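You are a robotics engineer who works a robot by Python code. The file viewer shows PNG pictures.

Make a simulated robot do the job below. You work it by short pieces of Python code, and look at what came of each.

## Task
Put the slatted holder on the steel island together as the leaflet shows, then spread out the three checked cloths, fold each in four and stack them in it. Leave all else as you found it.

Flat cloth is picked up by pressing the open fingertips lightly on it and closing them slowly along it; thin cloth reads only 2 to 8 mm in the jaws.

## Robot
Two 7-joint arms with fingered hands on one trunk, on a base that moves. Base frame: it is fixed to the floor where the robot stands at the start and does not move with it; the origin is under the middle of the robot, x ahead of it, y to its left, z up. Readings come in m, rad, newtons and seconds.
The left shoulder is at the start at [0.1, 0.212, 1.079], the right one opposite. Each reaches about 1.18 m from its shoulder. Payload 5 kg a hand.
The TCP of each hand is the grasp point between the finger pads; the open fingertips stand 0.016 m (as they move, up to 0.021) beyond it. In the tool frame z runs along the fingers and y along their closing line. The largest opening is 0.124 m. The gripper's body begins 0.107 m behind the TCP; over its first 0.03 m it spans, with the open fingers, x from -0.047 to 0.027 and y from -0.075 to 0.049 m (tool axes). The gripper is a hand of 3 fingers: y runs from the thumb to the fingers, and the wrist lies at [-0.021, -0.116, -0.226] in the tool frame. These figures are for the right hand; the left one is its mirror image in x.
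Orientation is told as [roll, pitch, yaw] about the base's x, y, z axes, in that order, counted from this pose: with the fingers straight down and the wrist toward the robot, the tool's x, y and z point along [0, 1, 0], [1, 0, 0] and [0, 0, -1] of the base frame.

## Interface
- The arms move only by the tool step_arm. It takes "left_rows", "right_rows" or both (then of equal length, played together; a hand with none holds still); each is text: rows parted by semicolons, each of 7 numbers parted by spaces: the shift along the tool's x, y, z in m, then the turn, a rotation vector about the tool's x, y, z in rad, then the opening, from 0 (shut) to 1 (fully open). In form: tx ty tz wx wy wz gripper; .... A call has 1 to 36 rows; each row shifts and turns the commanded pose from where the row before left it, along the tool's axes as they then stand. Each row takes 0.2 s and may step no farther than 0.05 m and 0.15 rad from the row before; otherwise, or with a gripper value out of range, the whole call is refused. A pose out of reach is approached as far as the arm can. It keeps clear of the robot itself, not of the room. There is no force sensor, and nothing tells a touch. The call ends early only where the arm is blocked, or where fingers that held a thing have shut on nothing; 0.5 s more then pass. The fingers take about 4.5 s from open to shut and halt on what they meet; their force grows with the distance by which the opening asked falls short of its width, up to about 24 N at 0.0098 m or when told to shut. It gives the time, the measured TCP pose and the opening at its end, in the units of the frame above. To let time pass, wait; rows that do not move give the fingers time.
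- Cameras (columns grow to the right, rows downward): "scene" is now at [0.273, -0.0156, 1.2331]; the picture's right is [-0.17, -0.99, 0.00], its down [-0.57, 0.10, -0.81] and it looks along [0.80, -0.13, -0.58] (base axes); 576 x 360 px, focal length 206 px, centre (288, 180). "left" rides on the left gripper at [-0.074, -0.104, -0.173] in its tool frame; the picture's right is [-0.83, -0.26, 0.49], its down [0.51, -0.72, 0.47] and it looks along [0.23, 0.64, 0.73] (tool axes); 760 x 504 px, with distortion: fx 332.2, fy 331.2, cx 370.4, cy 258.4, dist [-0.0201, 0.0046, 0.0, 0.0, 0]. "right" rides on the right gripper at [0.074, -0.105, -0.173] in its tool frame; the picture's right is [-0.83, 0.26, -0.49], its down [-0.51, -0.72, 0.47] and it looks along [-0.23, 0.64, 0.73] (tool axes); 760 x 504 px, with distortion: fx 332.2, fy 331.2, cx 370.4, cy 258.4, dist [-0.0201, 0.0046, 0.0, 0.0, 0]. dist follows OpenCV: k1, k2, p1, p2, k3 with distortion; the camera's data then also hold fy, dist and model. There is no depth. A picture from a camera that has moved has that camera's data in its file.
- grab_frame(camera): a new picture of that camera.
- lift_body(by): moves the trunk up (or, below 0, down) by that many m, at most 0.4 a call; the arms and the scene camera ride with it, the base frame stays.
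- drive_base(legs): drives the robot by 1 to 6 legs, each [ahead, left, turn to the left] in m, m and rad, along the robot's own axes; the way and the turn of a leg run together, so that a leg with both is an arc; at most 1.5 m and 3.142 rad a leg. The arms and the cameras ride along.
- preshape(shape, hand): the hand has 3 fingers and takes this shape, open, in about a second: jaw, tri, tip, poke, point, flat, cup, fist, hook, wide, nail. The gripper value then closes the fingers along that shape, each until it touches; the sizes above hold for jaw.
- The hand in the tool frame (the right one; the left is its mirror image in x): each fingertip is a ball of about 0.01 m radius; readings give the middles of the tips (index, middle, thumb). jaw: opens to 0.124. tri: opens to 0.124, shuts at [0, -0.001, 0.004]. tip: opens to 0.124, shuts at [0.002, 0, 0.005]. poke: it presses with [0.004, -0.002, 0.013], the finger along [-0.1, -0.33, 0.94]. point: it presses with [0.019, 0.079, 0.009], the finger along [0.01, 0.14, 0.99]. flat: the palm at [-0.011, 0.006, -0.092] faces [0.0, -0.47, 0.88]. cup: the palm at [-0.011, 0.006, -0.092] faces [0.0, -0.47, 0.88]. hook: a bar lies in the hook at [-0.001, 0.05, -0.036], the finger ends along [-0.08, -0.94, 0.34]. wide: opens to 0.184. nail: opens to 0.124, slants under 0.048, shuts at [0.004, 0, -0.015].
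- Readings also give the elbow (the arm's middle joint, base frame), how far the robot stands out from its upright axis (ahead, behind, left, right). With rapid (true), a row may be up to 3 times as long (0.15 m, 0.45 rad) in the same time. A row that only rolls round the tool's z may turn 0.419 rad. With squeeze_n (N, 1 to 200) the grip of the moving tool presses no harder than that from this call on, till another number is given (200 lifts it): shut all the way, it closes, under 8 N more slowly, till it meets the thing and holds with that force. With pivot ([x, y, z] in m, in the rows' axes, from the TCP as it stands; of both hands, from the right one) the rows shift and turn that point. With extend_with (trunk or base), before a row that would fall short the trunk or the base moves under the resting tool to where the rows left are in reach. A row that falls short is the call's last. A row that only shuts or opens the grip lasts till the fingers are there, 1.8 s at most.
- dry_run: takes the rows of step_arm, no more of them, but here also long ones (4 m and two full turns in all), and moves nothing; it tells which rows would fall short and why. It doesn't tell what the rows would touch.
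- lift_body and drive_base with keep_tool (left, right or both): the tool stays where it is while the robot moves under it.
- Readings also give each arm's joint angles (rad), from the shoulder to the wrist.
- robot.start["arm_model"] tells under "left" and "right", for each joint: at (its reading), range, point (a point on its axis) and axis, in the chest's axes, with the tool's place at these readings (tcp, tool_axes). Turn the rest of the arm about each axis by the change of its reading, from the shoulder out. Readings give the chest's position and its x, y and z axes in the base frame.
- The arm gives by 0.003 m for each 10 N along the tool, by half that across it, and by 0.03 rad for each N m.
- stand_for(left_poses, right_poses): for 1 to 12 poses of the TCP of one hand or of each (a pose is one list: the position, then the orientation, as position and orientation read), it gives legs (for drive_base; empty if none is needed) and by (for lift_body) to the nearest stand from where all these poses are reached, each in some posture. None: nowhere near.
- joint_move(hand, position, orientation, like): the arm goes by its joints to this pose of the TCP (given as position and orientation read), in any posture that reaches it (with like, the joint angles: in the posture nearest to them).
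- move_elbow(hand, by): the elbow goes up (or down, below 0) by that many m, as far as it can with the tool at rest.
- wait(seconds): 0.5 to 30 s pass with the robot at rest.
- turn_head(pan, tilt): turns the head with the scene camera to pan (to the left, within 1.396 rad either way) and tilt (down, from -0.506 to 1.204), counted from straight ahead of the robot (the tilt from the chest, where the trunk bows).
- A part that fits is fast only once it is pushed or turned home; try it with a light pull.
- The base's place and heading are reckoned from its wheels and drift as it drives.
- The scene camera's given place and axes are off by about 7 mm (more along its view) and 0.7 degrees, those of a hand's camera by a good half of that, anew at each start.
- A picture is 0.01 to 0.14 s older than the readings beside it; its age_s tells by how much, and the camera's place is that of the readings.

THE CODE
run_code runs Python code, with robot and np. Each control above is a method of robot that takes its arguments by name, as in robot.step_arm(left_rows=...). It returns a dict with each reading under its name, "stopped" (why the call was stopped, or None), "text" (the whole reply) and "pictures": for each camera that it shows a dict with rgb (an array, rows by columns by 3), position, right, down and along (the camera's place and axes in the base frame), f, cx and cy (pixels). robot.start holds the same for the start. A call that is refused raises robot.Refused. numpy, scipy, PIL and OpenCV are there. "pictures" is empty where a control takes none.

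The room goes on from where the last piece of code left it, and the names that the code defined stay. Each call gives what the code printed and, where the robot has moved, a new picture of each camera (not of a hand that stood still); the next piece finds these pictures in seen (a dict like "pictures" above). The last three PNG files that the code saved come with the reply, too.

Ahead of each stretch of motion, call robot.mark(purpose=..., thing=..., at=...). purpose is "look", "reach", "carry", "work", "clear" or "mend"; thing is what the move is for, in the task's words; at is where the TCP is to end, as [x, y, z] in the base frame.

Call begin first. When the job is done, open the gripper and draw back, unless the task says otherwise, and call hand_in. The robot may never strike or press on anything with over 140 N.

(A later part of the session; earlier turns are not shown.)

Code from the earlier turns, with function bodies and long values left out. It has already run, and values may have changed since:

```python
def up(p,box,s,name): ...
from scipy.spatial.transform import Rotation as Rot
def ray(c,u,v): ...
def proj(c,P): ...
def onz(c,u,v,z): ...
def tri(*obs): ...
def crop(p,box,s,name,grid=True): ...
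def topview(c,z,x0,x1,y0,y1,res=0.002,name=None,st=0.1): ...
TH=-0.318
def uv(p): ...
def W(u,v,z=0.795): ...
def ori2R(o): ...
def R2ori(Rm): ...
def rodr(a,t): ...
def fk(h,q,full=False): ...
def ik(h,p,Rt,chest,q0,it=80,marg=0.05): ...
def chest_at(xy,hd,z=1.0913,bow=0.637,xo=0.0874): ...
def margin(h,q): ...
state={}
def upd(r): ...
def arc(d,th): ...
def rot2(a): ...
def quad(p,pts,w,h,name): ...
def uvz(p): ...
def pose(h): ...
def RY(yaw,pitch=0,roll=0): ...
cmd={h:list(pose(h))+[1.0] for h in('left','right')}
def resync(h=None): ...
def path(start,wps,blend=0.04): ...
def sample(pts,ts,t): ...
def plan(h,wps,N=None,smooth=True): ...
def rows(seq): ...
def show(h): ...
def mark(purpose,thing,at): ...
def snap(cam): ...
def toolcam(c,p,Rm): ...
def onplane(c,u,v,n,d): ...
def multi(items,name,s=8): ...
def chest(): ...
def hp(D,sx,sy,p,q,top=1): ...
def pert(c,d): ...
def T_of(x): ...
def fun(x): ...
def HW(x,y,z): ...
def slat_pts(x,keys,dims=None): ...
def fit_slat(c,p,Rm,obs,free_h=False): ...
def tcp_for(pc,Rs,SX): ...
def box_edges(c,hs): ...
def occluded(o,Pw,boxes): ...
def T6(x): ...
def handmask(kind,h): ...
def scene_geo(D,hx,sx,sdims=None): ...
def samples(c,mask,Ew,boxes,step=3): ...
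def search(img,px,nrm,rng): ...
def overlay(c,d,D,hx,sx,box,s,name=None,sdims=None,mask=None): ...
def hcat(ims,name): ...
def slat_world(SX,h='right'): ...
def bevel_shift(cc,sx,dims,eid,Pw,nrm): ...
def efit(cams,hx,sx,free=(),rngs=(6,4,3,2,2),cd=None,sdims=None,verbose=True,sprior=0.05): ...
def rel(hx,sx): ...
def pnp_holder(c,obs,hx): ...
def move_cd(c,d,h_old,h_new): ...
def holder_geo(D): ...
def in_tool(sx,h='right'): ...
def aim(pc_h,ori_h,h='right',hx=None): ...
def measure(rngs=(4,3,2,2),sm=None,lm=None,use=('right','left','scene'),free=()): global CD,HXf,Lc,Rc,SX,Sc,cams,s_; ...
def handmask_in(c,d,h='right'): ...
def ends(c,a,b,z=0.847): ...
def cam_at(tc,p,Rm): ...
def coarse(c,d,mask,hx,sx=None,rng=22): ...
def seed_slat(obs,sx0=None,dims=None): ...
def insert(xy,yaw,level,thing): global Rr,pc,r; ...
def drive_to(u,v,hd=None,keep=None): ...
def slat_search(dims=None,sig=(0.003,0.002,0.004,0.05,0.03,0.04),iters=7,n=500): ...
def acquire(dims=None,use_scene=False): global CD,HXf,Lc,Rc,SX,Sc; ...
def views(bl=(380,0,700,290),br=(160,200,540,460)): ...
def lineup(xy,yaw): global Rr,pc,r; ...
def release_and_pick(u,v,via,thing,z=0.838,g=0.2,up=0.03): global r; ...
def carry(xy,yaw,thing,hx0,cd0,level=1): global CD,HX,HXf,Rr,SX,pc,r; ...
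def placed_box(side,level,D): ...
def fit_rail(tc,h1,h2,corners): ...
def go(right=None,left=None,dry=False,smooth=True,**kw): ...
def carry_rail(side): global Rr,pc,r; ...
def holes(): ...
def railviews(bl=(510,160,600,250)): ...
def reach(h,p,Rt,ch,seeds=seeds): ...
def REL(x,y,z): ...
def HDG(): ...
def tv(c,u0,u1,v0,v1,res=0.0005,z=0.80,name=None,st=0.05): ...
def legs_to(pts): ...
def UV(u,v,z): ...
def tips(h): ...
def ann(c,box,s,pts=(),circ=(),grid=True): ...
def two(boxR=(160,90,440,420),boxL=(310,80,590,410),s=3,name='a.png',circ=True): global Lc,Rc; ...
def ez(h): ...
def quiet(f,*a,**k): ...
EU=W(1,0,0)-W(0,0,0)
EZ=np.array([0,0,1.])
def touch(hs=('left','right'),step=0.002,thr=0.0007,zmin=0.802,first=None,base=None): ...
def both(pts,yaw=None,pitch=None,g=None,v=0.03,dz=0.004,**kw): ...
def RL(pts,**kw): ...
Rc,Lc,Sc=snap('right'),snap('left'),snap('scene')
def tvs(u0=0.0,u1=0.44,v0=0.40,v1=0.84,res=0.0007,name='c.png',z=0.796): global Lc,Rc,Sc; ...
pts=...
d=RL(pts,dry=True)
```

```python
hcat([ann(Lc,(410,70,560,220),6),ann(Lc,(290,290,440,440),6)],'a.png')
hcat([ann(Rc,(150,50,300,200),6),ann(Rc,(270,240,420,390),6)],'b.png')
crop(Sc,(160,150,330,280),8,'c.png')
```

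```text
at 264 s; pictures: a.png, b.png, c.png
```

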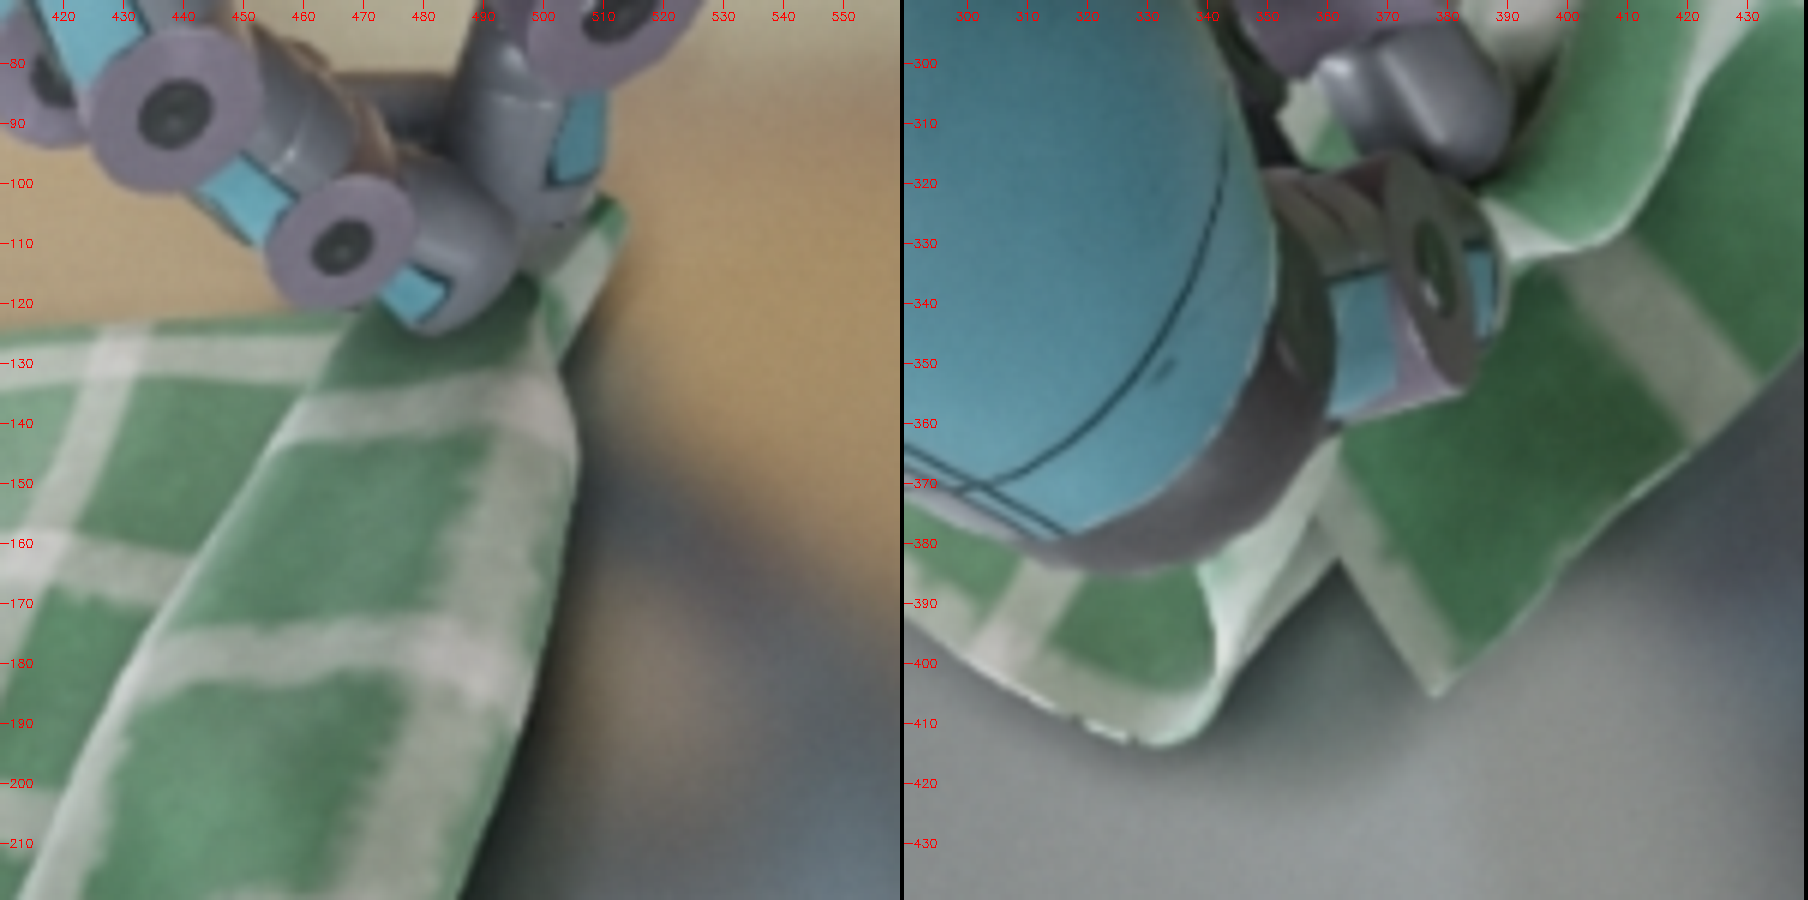

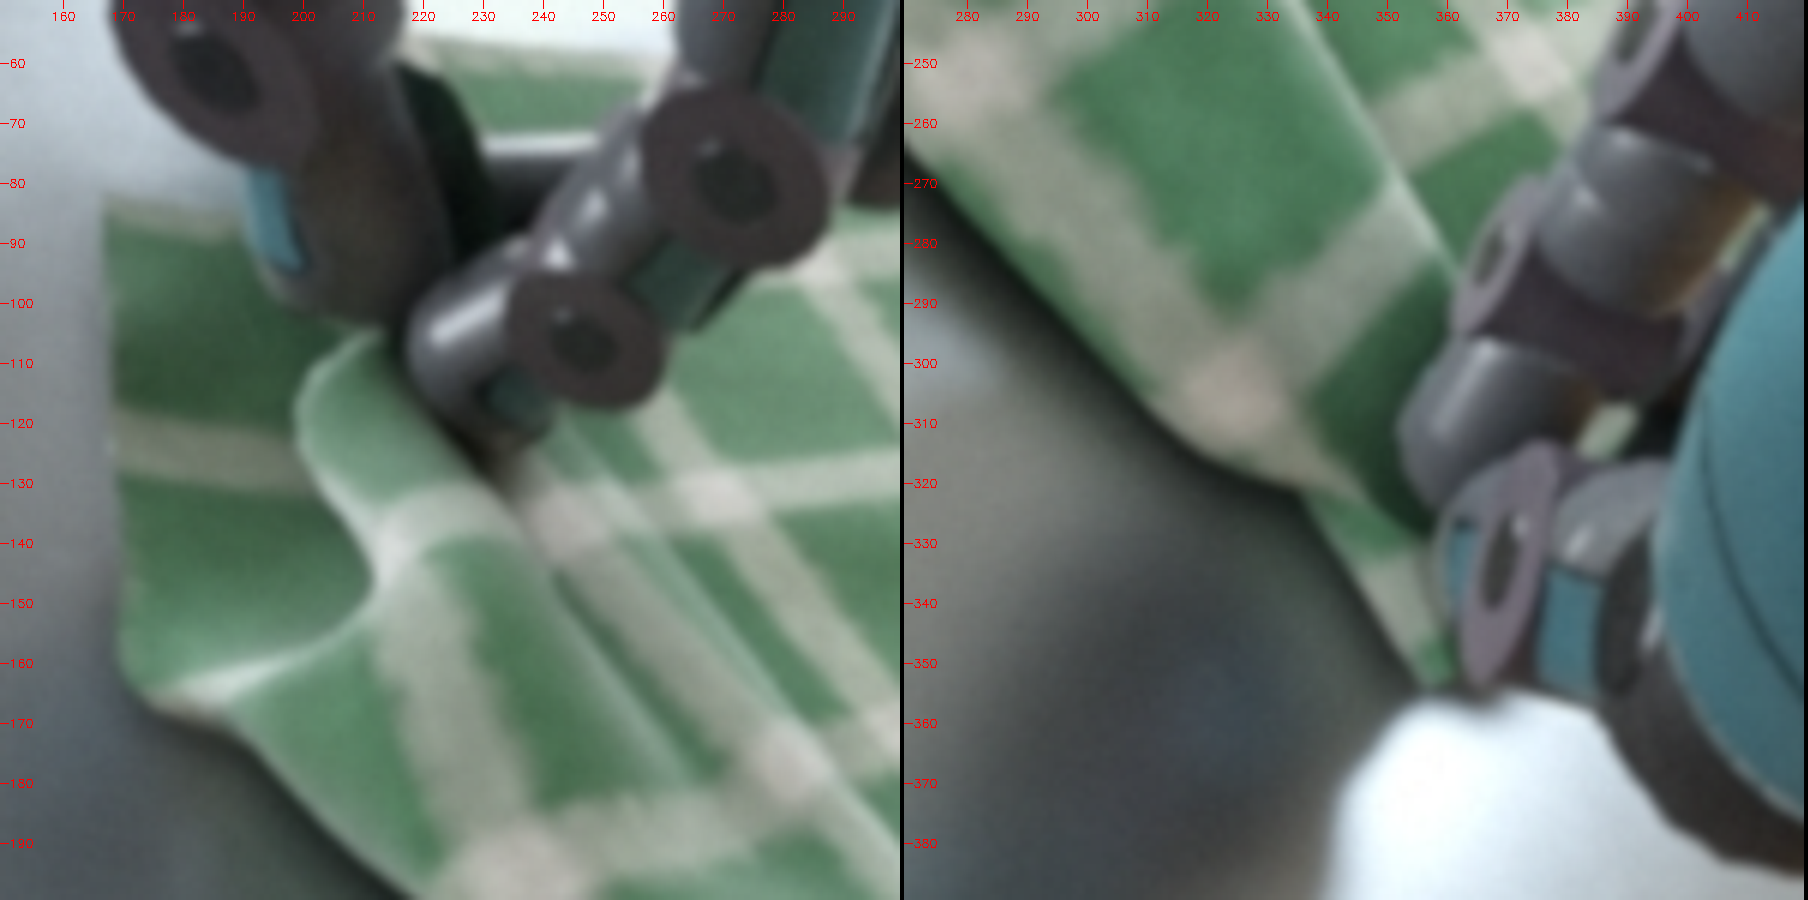

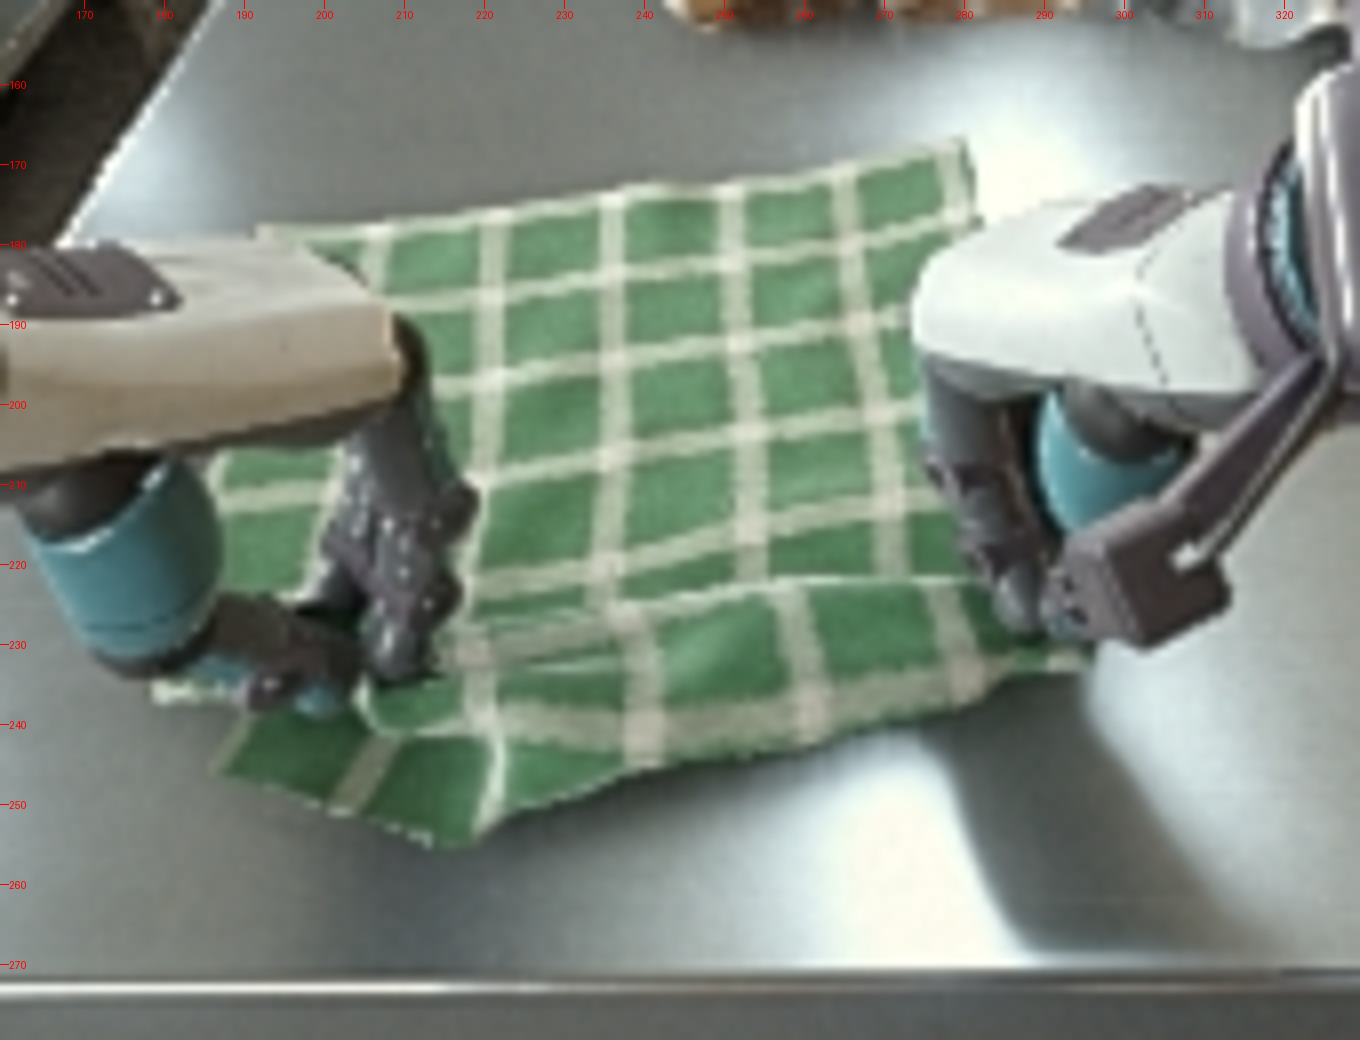

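```python
r=RL([((0.084,0.474,0.8105),(0.070,0.683,0.8145),dict(n=3,R_r=RY(TH+0.65,0.02),R_l=RY(TH-0.6,0.02))),
      ((0.080,0.470,0.8115),(0.070,0.690,0.8150),dict(n=7,g_r=0.28,g_l=0.32))],smooth=False)
print(state['right_fingertips'],state['left_fingertips'])
tvs(u0=-0.04,u1=0.40)
```

```text
right t 266.9 p [0.857  0.2193 0.8154] uv [0.0788 0.4705] ori [0.002 0.01  0.328] open 0.0392 err [-0.0009  0.0009  0.0039] aerr [ 0.0051 -0.0088 -0.004 ] q [2.271, 0.824, -1.742, 2.409, -2.194, 1.112, -2.04]
left t 266.9 p [0.9154 0.4321 0.8188] uv [0.0678 0.6909] ori [ 0.     0.011 -0.918] open 0.0445 err [-0.0018  0.0016  0.0038] aerr [-0.0071 -0.0055 -0.    ] q [1.155, 1.145, -0.49, 2.468, 1.103, -1.328, 0.464]
[[0.008, 0.032, 0.0049], [-0.0162, 0.0313, 0.0033], [0.0, -0.0278, 0.0044]] [[-0.0082, 0.0352, 0.0034], [0.0161, 0.0351, 0.0042], [0.0, -0.03, 0.0039]]
at 267 s; pictures: scene, right, left, c.png
```

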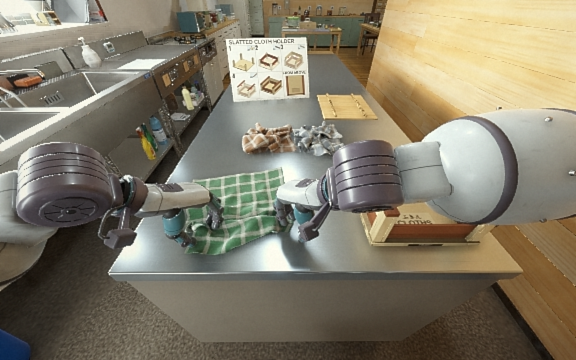

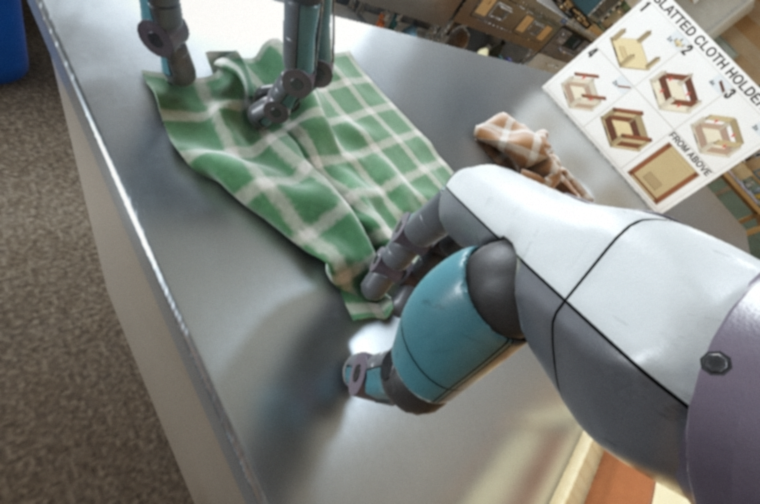

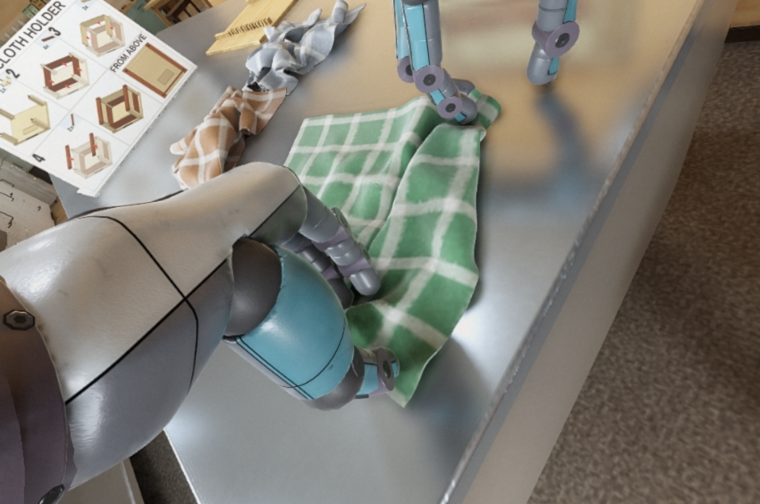

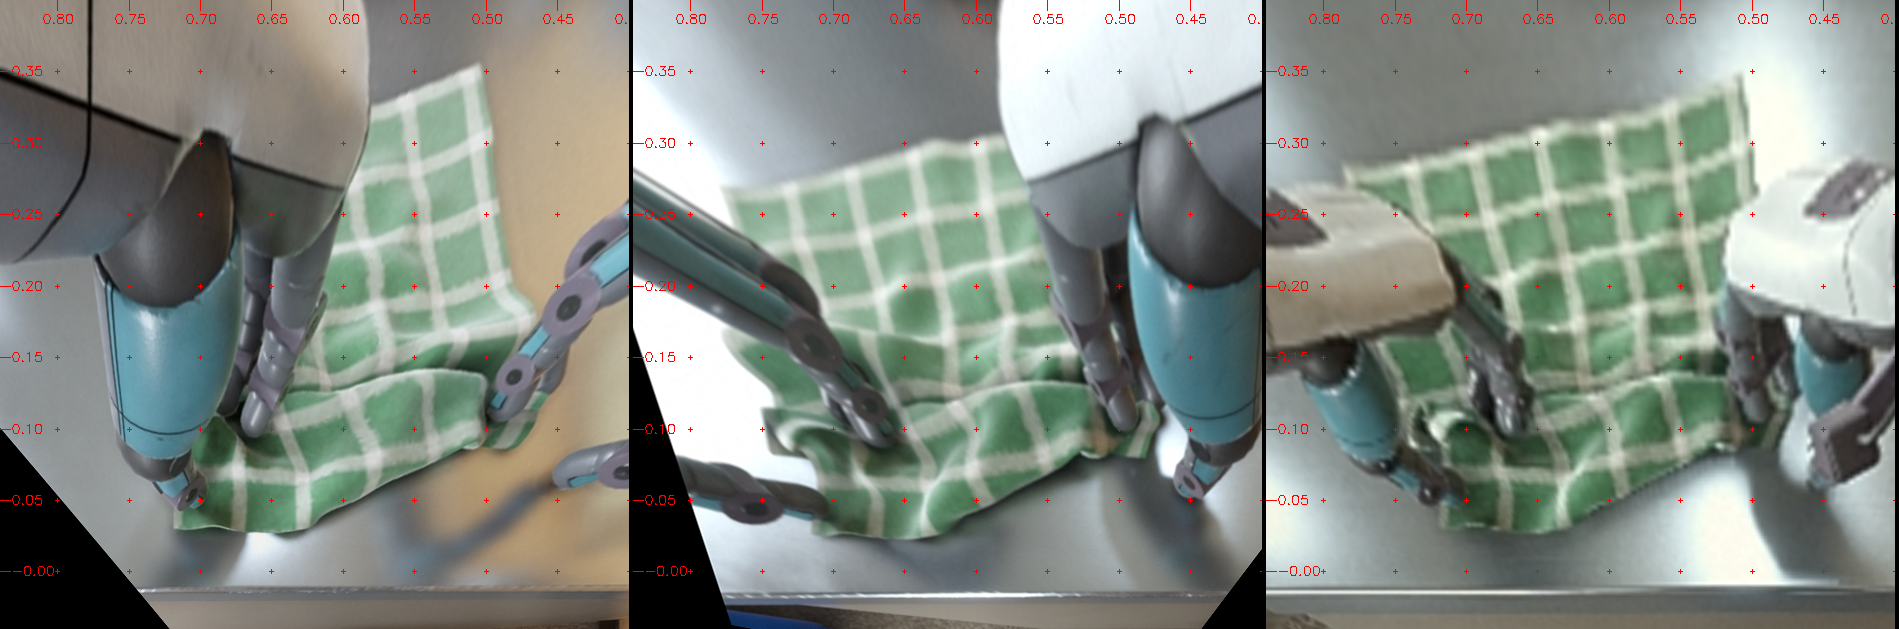

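```python
mark("mend","green checked cloth",W(0.27,0.637,0.812))
pts=[((0.084,0.470,0.845),(0.074,0.690,0.849),dict(n=2)),
     ((0.20,0.50,0.875),(0.16,0.735,0.879),dict(n=4,R_r=RY(TH+0.35,0.03),R_l=RY(TH-0.15,0.03),g=0.38)),
     ((0.29,0.521,0.845),(0.236,0.752,0.849),dict(n=4,R_r=RY(TH+0.17,0.03),R_l=RY(TH+0.17,0.03),g=0.38))]
d=RL(pts,dry=True)
if 'every row' in d['text']:
    r=RL(pts); tvs(u0=-0.04,u1=0.40)
```

```text
10 every row is in reach
right t 269.9 p [1.0717 0.2021 0.846 ] uv [0.2881 0.5213] ori [ 0.    0.03 -0.15] open 0.0459 err [-0.0017  0.0009  0.001 ] aerr [ 0.     0.    -0.002] q [2.316, 0.529, -1.709, 1.883, -2.103, 1.255, -1.838]
left t 269.9 p [1.0921 0.4391 0.8504] uv [0.2334 0.7528] ori [ 0.002  0.03  -0.149] open 0.0474 err [-0.0022  0.0016  0.0014] aerr [ 0.002  -0.0003 -0.0011] q [1.436, 0.902, -0.611, 2.147, 0.768, -1.733, 0.948]
at 270 s; pictures: scene, right, left, c.png
```

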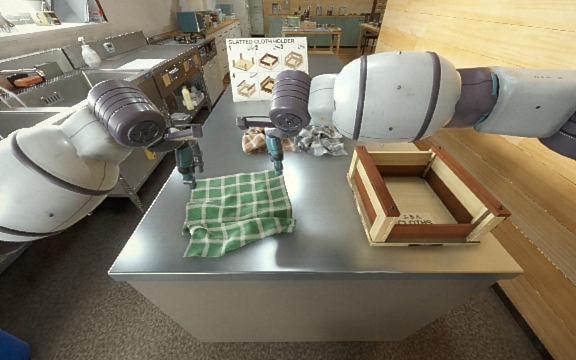

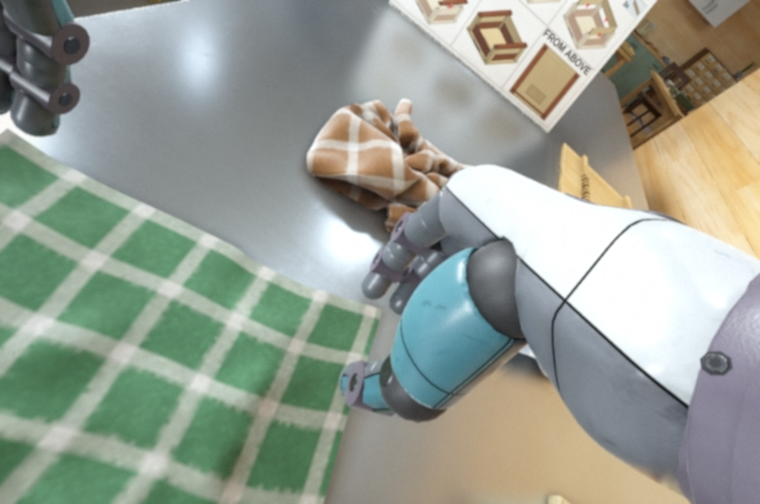

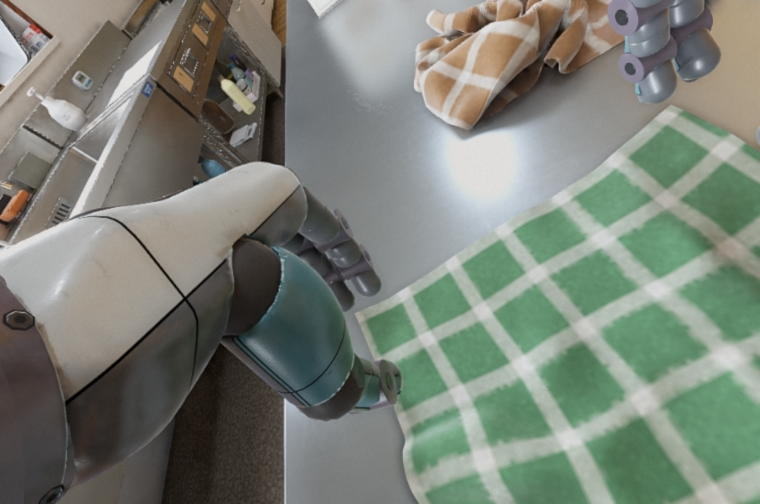

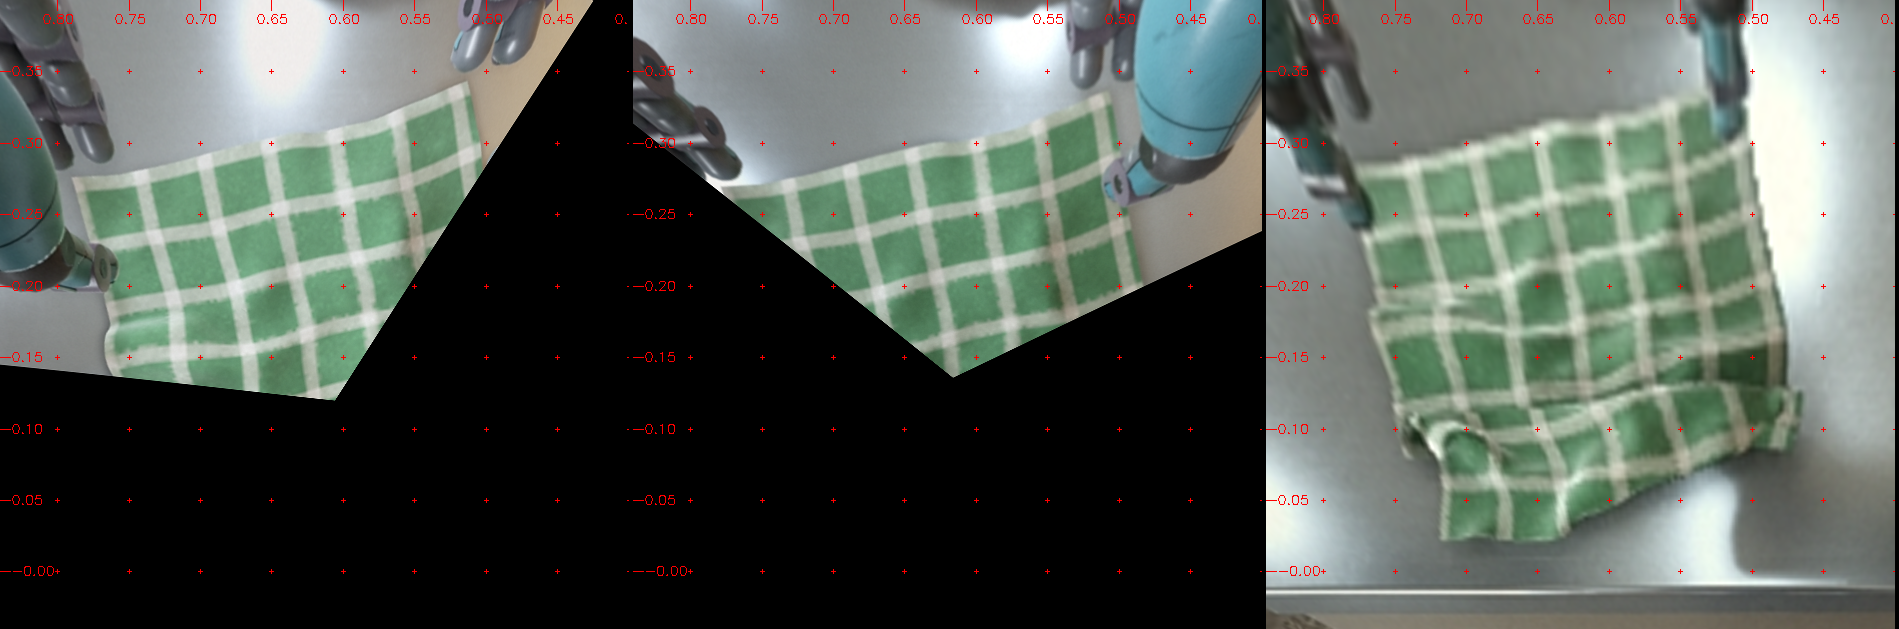

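```python
ZT={'right':0.799,'left':0.802}; ZC={'right':0.8150,'left':0.8185}
FR=uv(onz(Rc,379,307.5,ZT['right'])); FL=uv(onz(Lc,356,313,ZT['left'])); print(FR,FL)
def ab(y): return np.array([np.cos(y),np.sin(y)]),np.array([-np.sin(y),np.cos(y)])
yr,yl=0.17,0.19
a,b=ab(yr); cR=FR-0.044*a+0.027*b
a,b=ab(yl); cL=FL-0.041*a-0.027*b
print(cR,cL)
def down(T,g,pitch=0.035,press=0.004,hov=0.008,n0=2):
    """T: {hand:(uv,yaw)}: come down on the cloth with open fingertips"""
    w={h:[dict(p=W(*c,ZC[h]+hov),R=RY(TH+y,pitch),g=g,n=n0,v=0.02),dict(p=W(*c,ZC[h]-press),n=2)] for h,(c,y) in T.items()}
    quiet(go,smooth=False,**w); rep(T)
def rep(hs):
    for h in hs: print(h,'uvz',uvz(pose(h)[0]),'ez %.4f'%ez(h),'open',state[h+'_opening'],state[h+'_fingertips'],Rot.from_matrix(cmd[h][1].T@pose(h)[1]).as_rotvec())
def pinch(hs,g=0.0,n=14,sink=0.003,tail=1):
    w={h:[dict(p=cmd[h][0]-sink*EZ,g=g,n=n)]+([dict(n=tail)] if tail else []) for h in hs}
    quiet(go,smooth=False,**w); rep(hs)
mark("reach","green checked cloth",W(*((cR+cL)/2),0.812))
down({'right':(cR,yr),'left':(cL,yl)},0.38)
def own(name='a.png',s=5):
    global Rc,Lc
    Rc,Lc=snap('right'),snap('left')
    return np.concatenate([ann(Lc,(310,250,470,420),s),ann(Rc,(280,250,440,420),s)],1)
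A1=own(s=3)
pinch(('right','left'),g=0.19,n=7,sink=0.001,tail=0)
A2=own(s=3); hcat([A1,A2],'a.png')
```

```text
[0.335  0.5109] [0.2722 0.7851]
[0.287  0.5301] [0.237  0.7508]
right uvz [0.2856 0.5298 0.814 ] ez 0.0030 open 0.0462 [[0.0096, 0.0328, 0.0048], [-0.0156, 0.0327, 0.0053], [-0.0002, -0.0336, 0.0036]] [-0.002   0.0031  0.002 ]
left uvz [0.236  0.7519 0.8192] ez 0.0047 open 0.0476 [[-0.0076, 0.0328, 0.005], [0.016, 0.0324, 0.0044], [0.0013, -0.0337, 0.0035]] [-0.009   0.0019 -0.002 ]
right uvz [0.2863 0.5298 0.8121] ez 0.0021 open 0.0223 [[0.0079, 0.0158, 0.0021], [-0.0147, 0.0202, 0.0035], [0.0013, -0.0148, 0.0026]] [-0.      0.0021  0.002 ]
left uvz [0.2363 0.7521 0.8172] ez 0.0037 open 0.0242 [[-0.0072, 0.016, 0.0034], [0.0154, 0.0199, 0.003], [-0.001, -0.0097, -0.0001]] [-0.005  0.002 -0.   ]
at 274 s; pictures: scene, right, left, a.png
```

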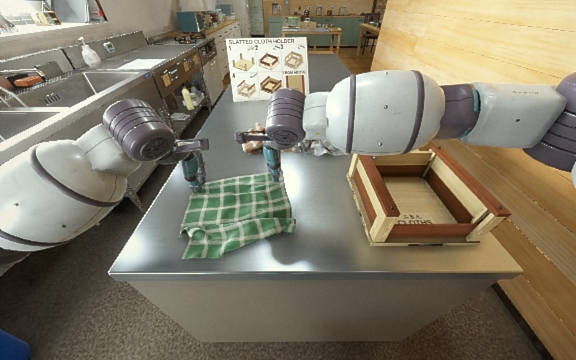

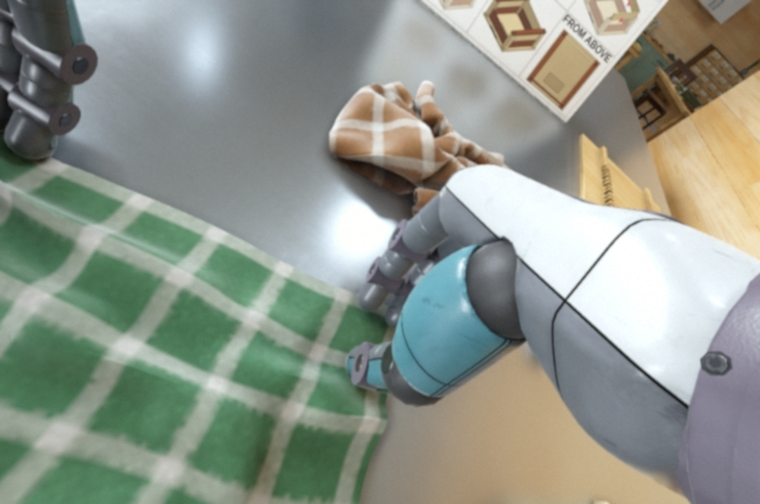

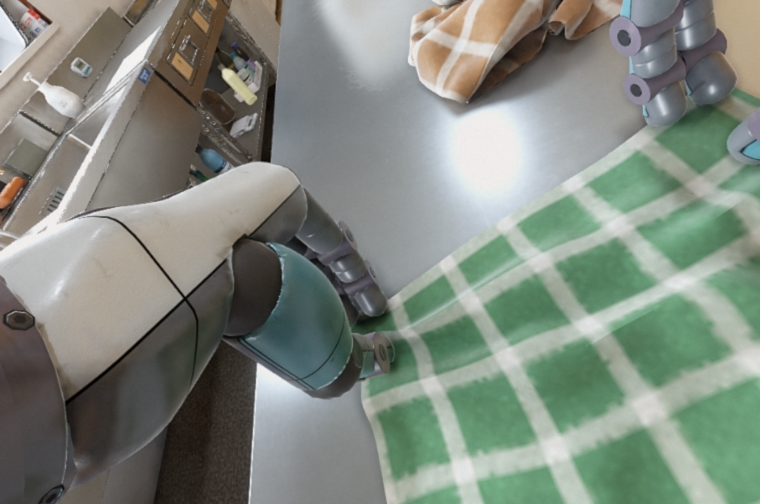

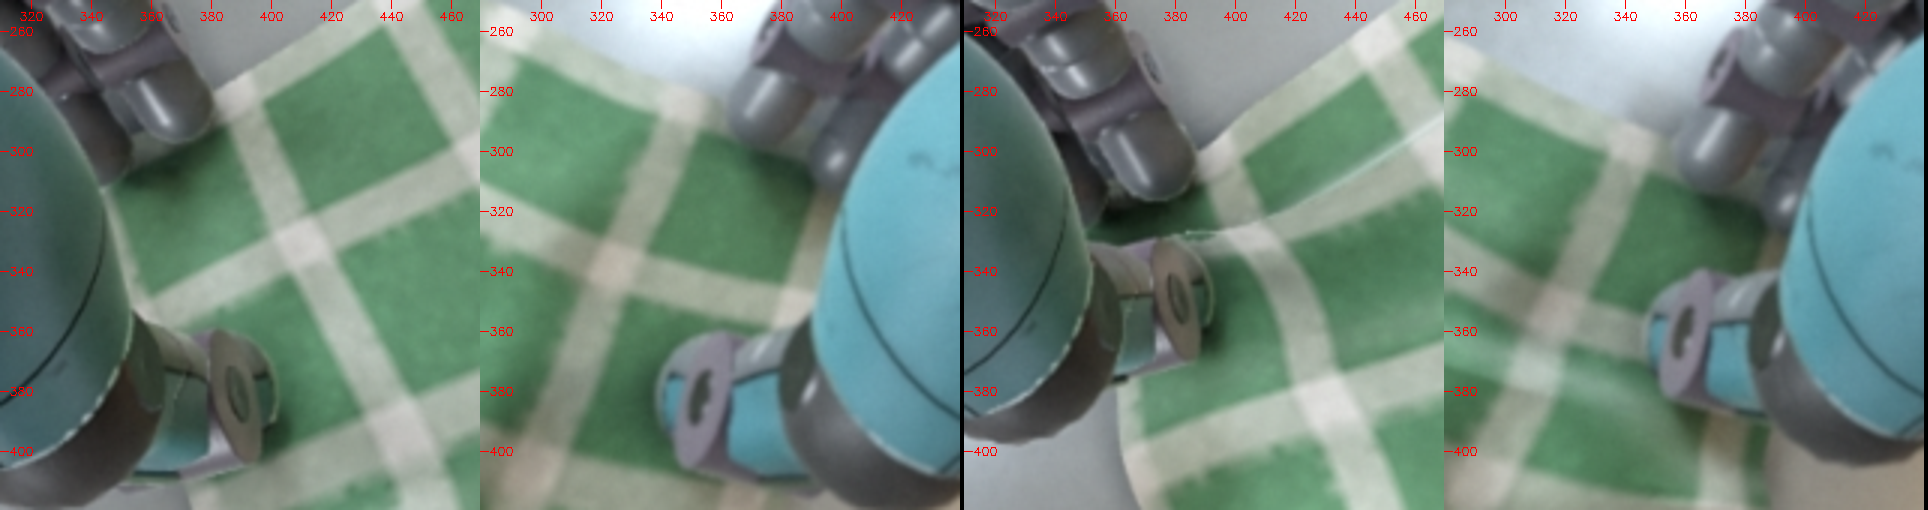

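```python
quiet(go,right=[dict(g=0.40,n=4),dict(p=cmd['right'][0]-0.0022*EZ,R=RY(TH+yr,0.02),n=1)],smooth=False); rep(['right'])
A1=own(s=3)
pinch(('right',),g=0.19,n=7,sink=0.001,tail=0)
A2=own(s=3); hcat([A1,A2],'a.png')
```

```text
right uvz [0.2859 0.53   0.8131] ez 0.0053 open 0.0503 [[0.009, 0.0353, 0.0051], [-0.016, 0.0361, 0.0042], [0.0005, -0.0339, 0.0039]] [-0.006 -0.004  0.002]
right uvz [0.2863 0.5304 0.8116] ez 0.0048 open 0.0218 [[0.0084, 0.0166, 0.0025], [-0.0148, 0.0196, 0.0033], [0.0008, -0.0115, 0.0016]] [-0.006  0.002  0.002]
at 279 s; pictures: scene, a.png
```

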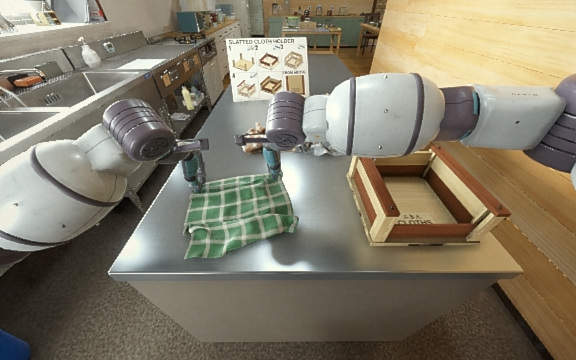

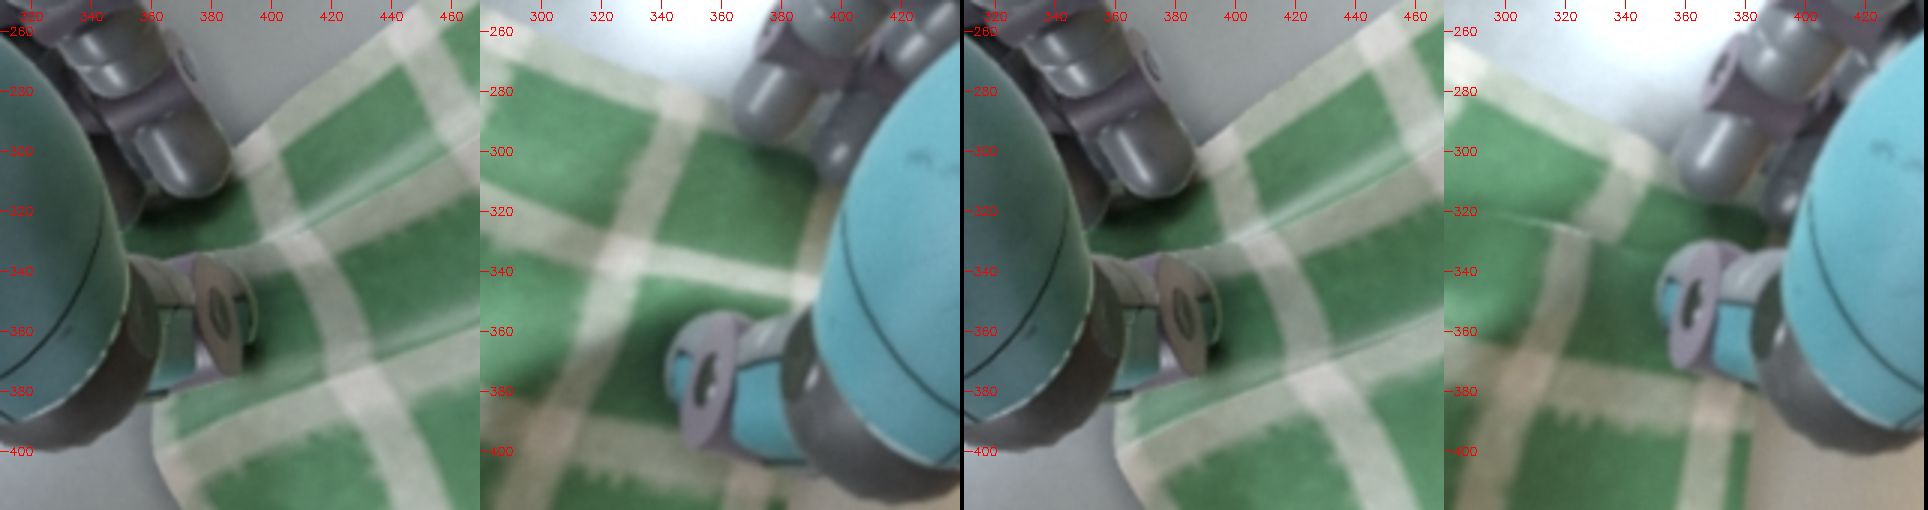

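```python
pinch(('right','left'),g=0.0,n=7,sink=0.0015,tail=1)
A1=own(s=3)
mark("work","green checked cloth",W(0.33,0.60,0.815))
def lift(hs,dz,du=0.0):
    w={h:[dict(p=cmd[h][0]+0.014*EZ,v=0.007),dict(p=cmd[h][0]+dz*EZ+du*EU,v=0.016)] for h in hs}
    quiet(go,**w); rep(hs)
lift(('right','left'),0.05,-0.01)
A2=own(s=3); hcat([A1,A2],'a.png')
```

```text
right uvz [0.2862 0.5301 0.8112] ez 0.0059 open 0.0065 [[0.0086, 0.0096, 0.003], [-0.0151, 0.0078, 0.0027], [-0.0013, -0.0015, -0.0014]] [-0.006  0.003  0.002]
left uvz [0.2355 0.7517 0.817 ] ez 0.0050 open 0.006 [[-0.0086, 0.0094, 0.0031], [0.0152, 0.007, 0.0013], [0.0003, -0.0025, 0.0004]] [-0.005 -0.     0.   ]
Traceback (most recent call last):
  File "code131", line 7, in <module>
    lift(('right','left'),0.05,-0.01)
    ~~~~^^^^^^^^^^^^^^^^^^^^^^^^^^^^^
  File "code131", line 6, in lift
    quiet(go,**w); rep(hs)
    ~~~~~^^^^^^^^
  File "code109", line 4, in quiet
    with contextlib.redirect_stdout(io.StringIO()): return f(*a,**k)
                                                           ~^^^^^^^^
  File "code79", line 15, in go
    raise RuntimeError(r['stopped'])
RuntimeError: stopped in row 5 (right hand): the held thing left the tool; the commanded pose is now the measured one
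at 283 s; pictures: scene, right, left
```

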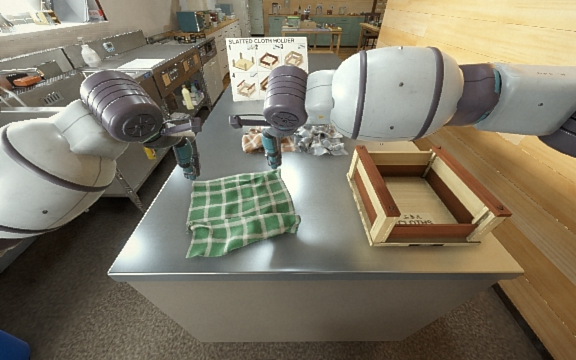

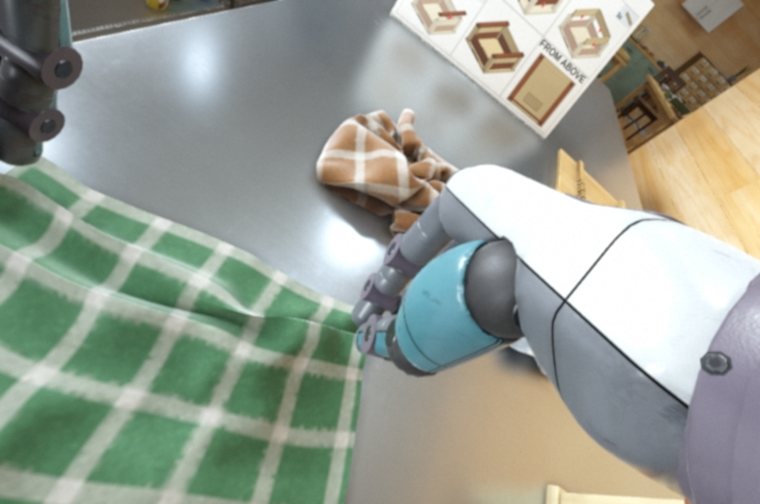

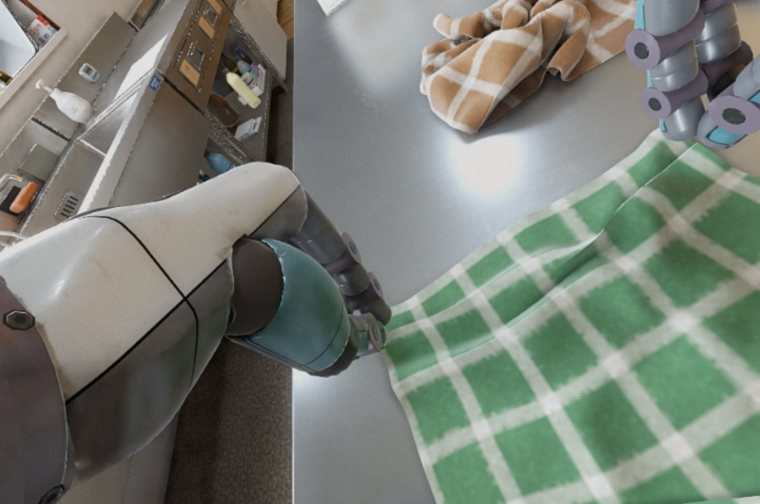

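```python
rep(('right','left'))
A2=own(s=3); hcat([A1,A2],'a.png')
tvs(u0=-0.04,u1=0.40,z=0.80)
hcat([ann(Lc,(600,60,760,220),6),ann(Rc,(0,80,160,240),6)],'b.png')
```

```text
right uvz [0.2761 0.5301 0.8563] ez 0.0000 open 0.0 [[0.0075, 0.008, 0.0056], [-0.0155, 0.006, 0.0053], [-0.0007, -0.006, 0.0028]] [0. 0. 0.]
left uvz [0.226  0.7511 0.8629] ez 0.0000 open 0.0 [[-0.0079, 0.0085, 0.0043], [0.0155, 0.0046, 0.0042], [0.0014, -0.0054, 0.0031]] [0. 0. 0.]
at 283 s; pictures: a.png, c.png, b.png
```

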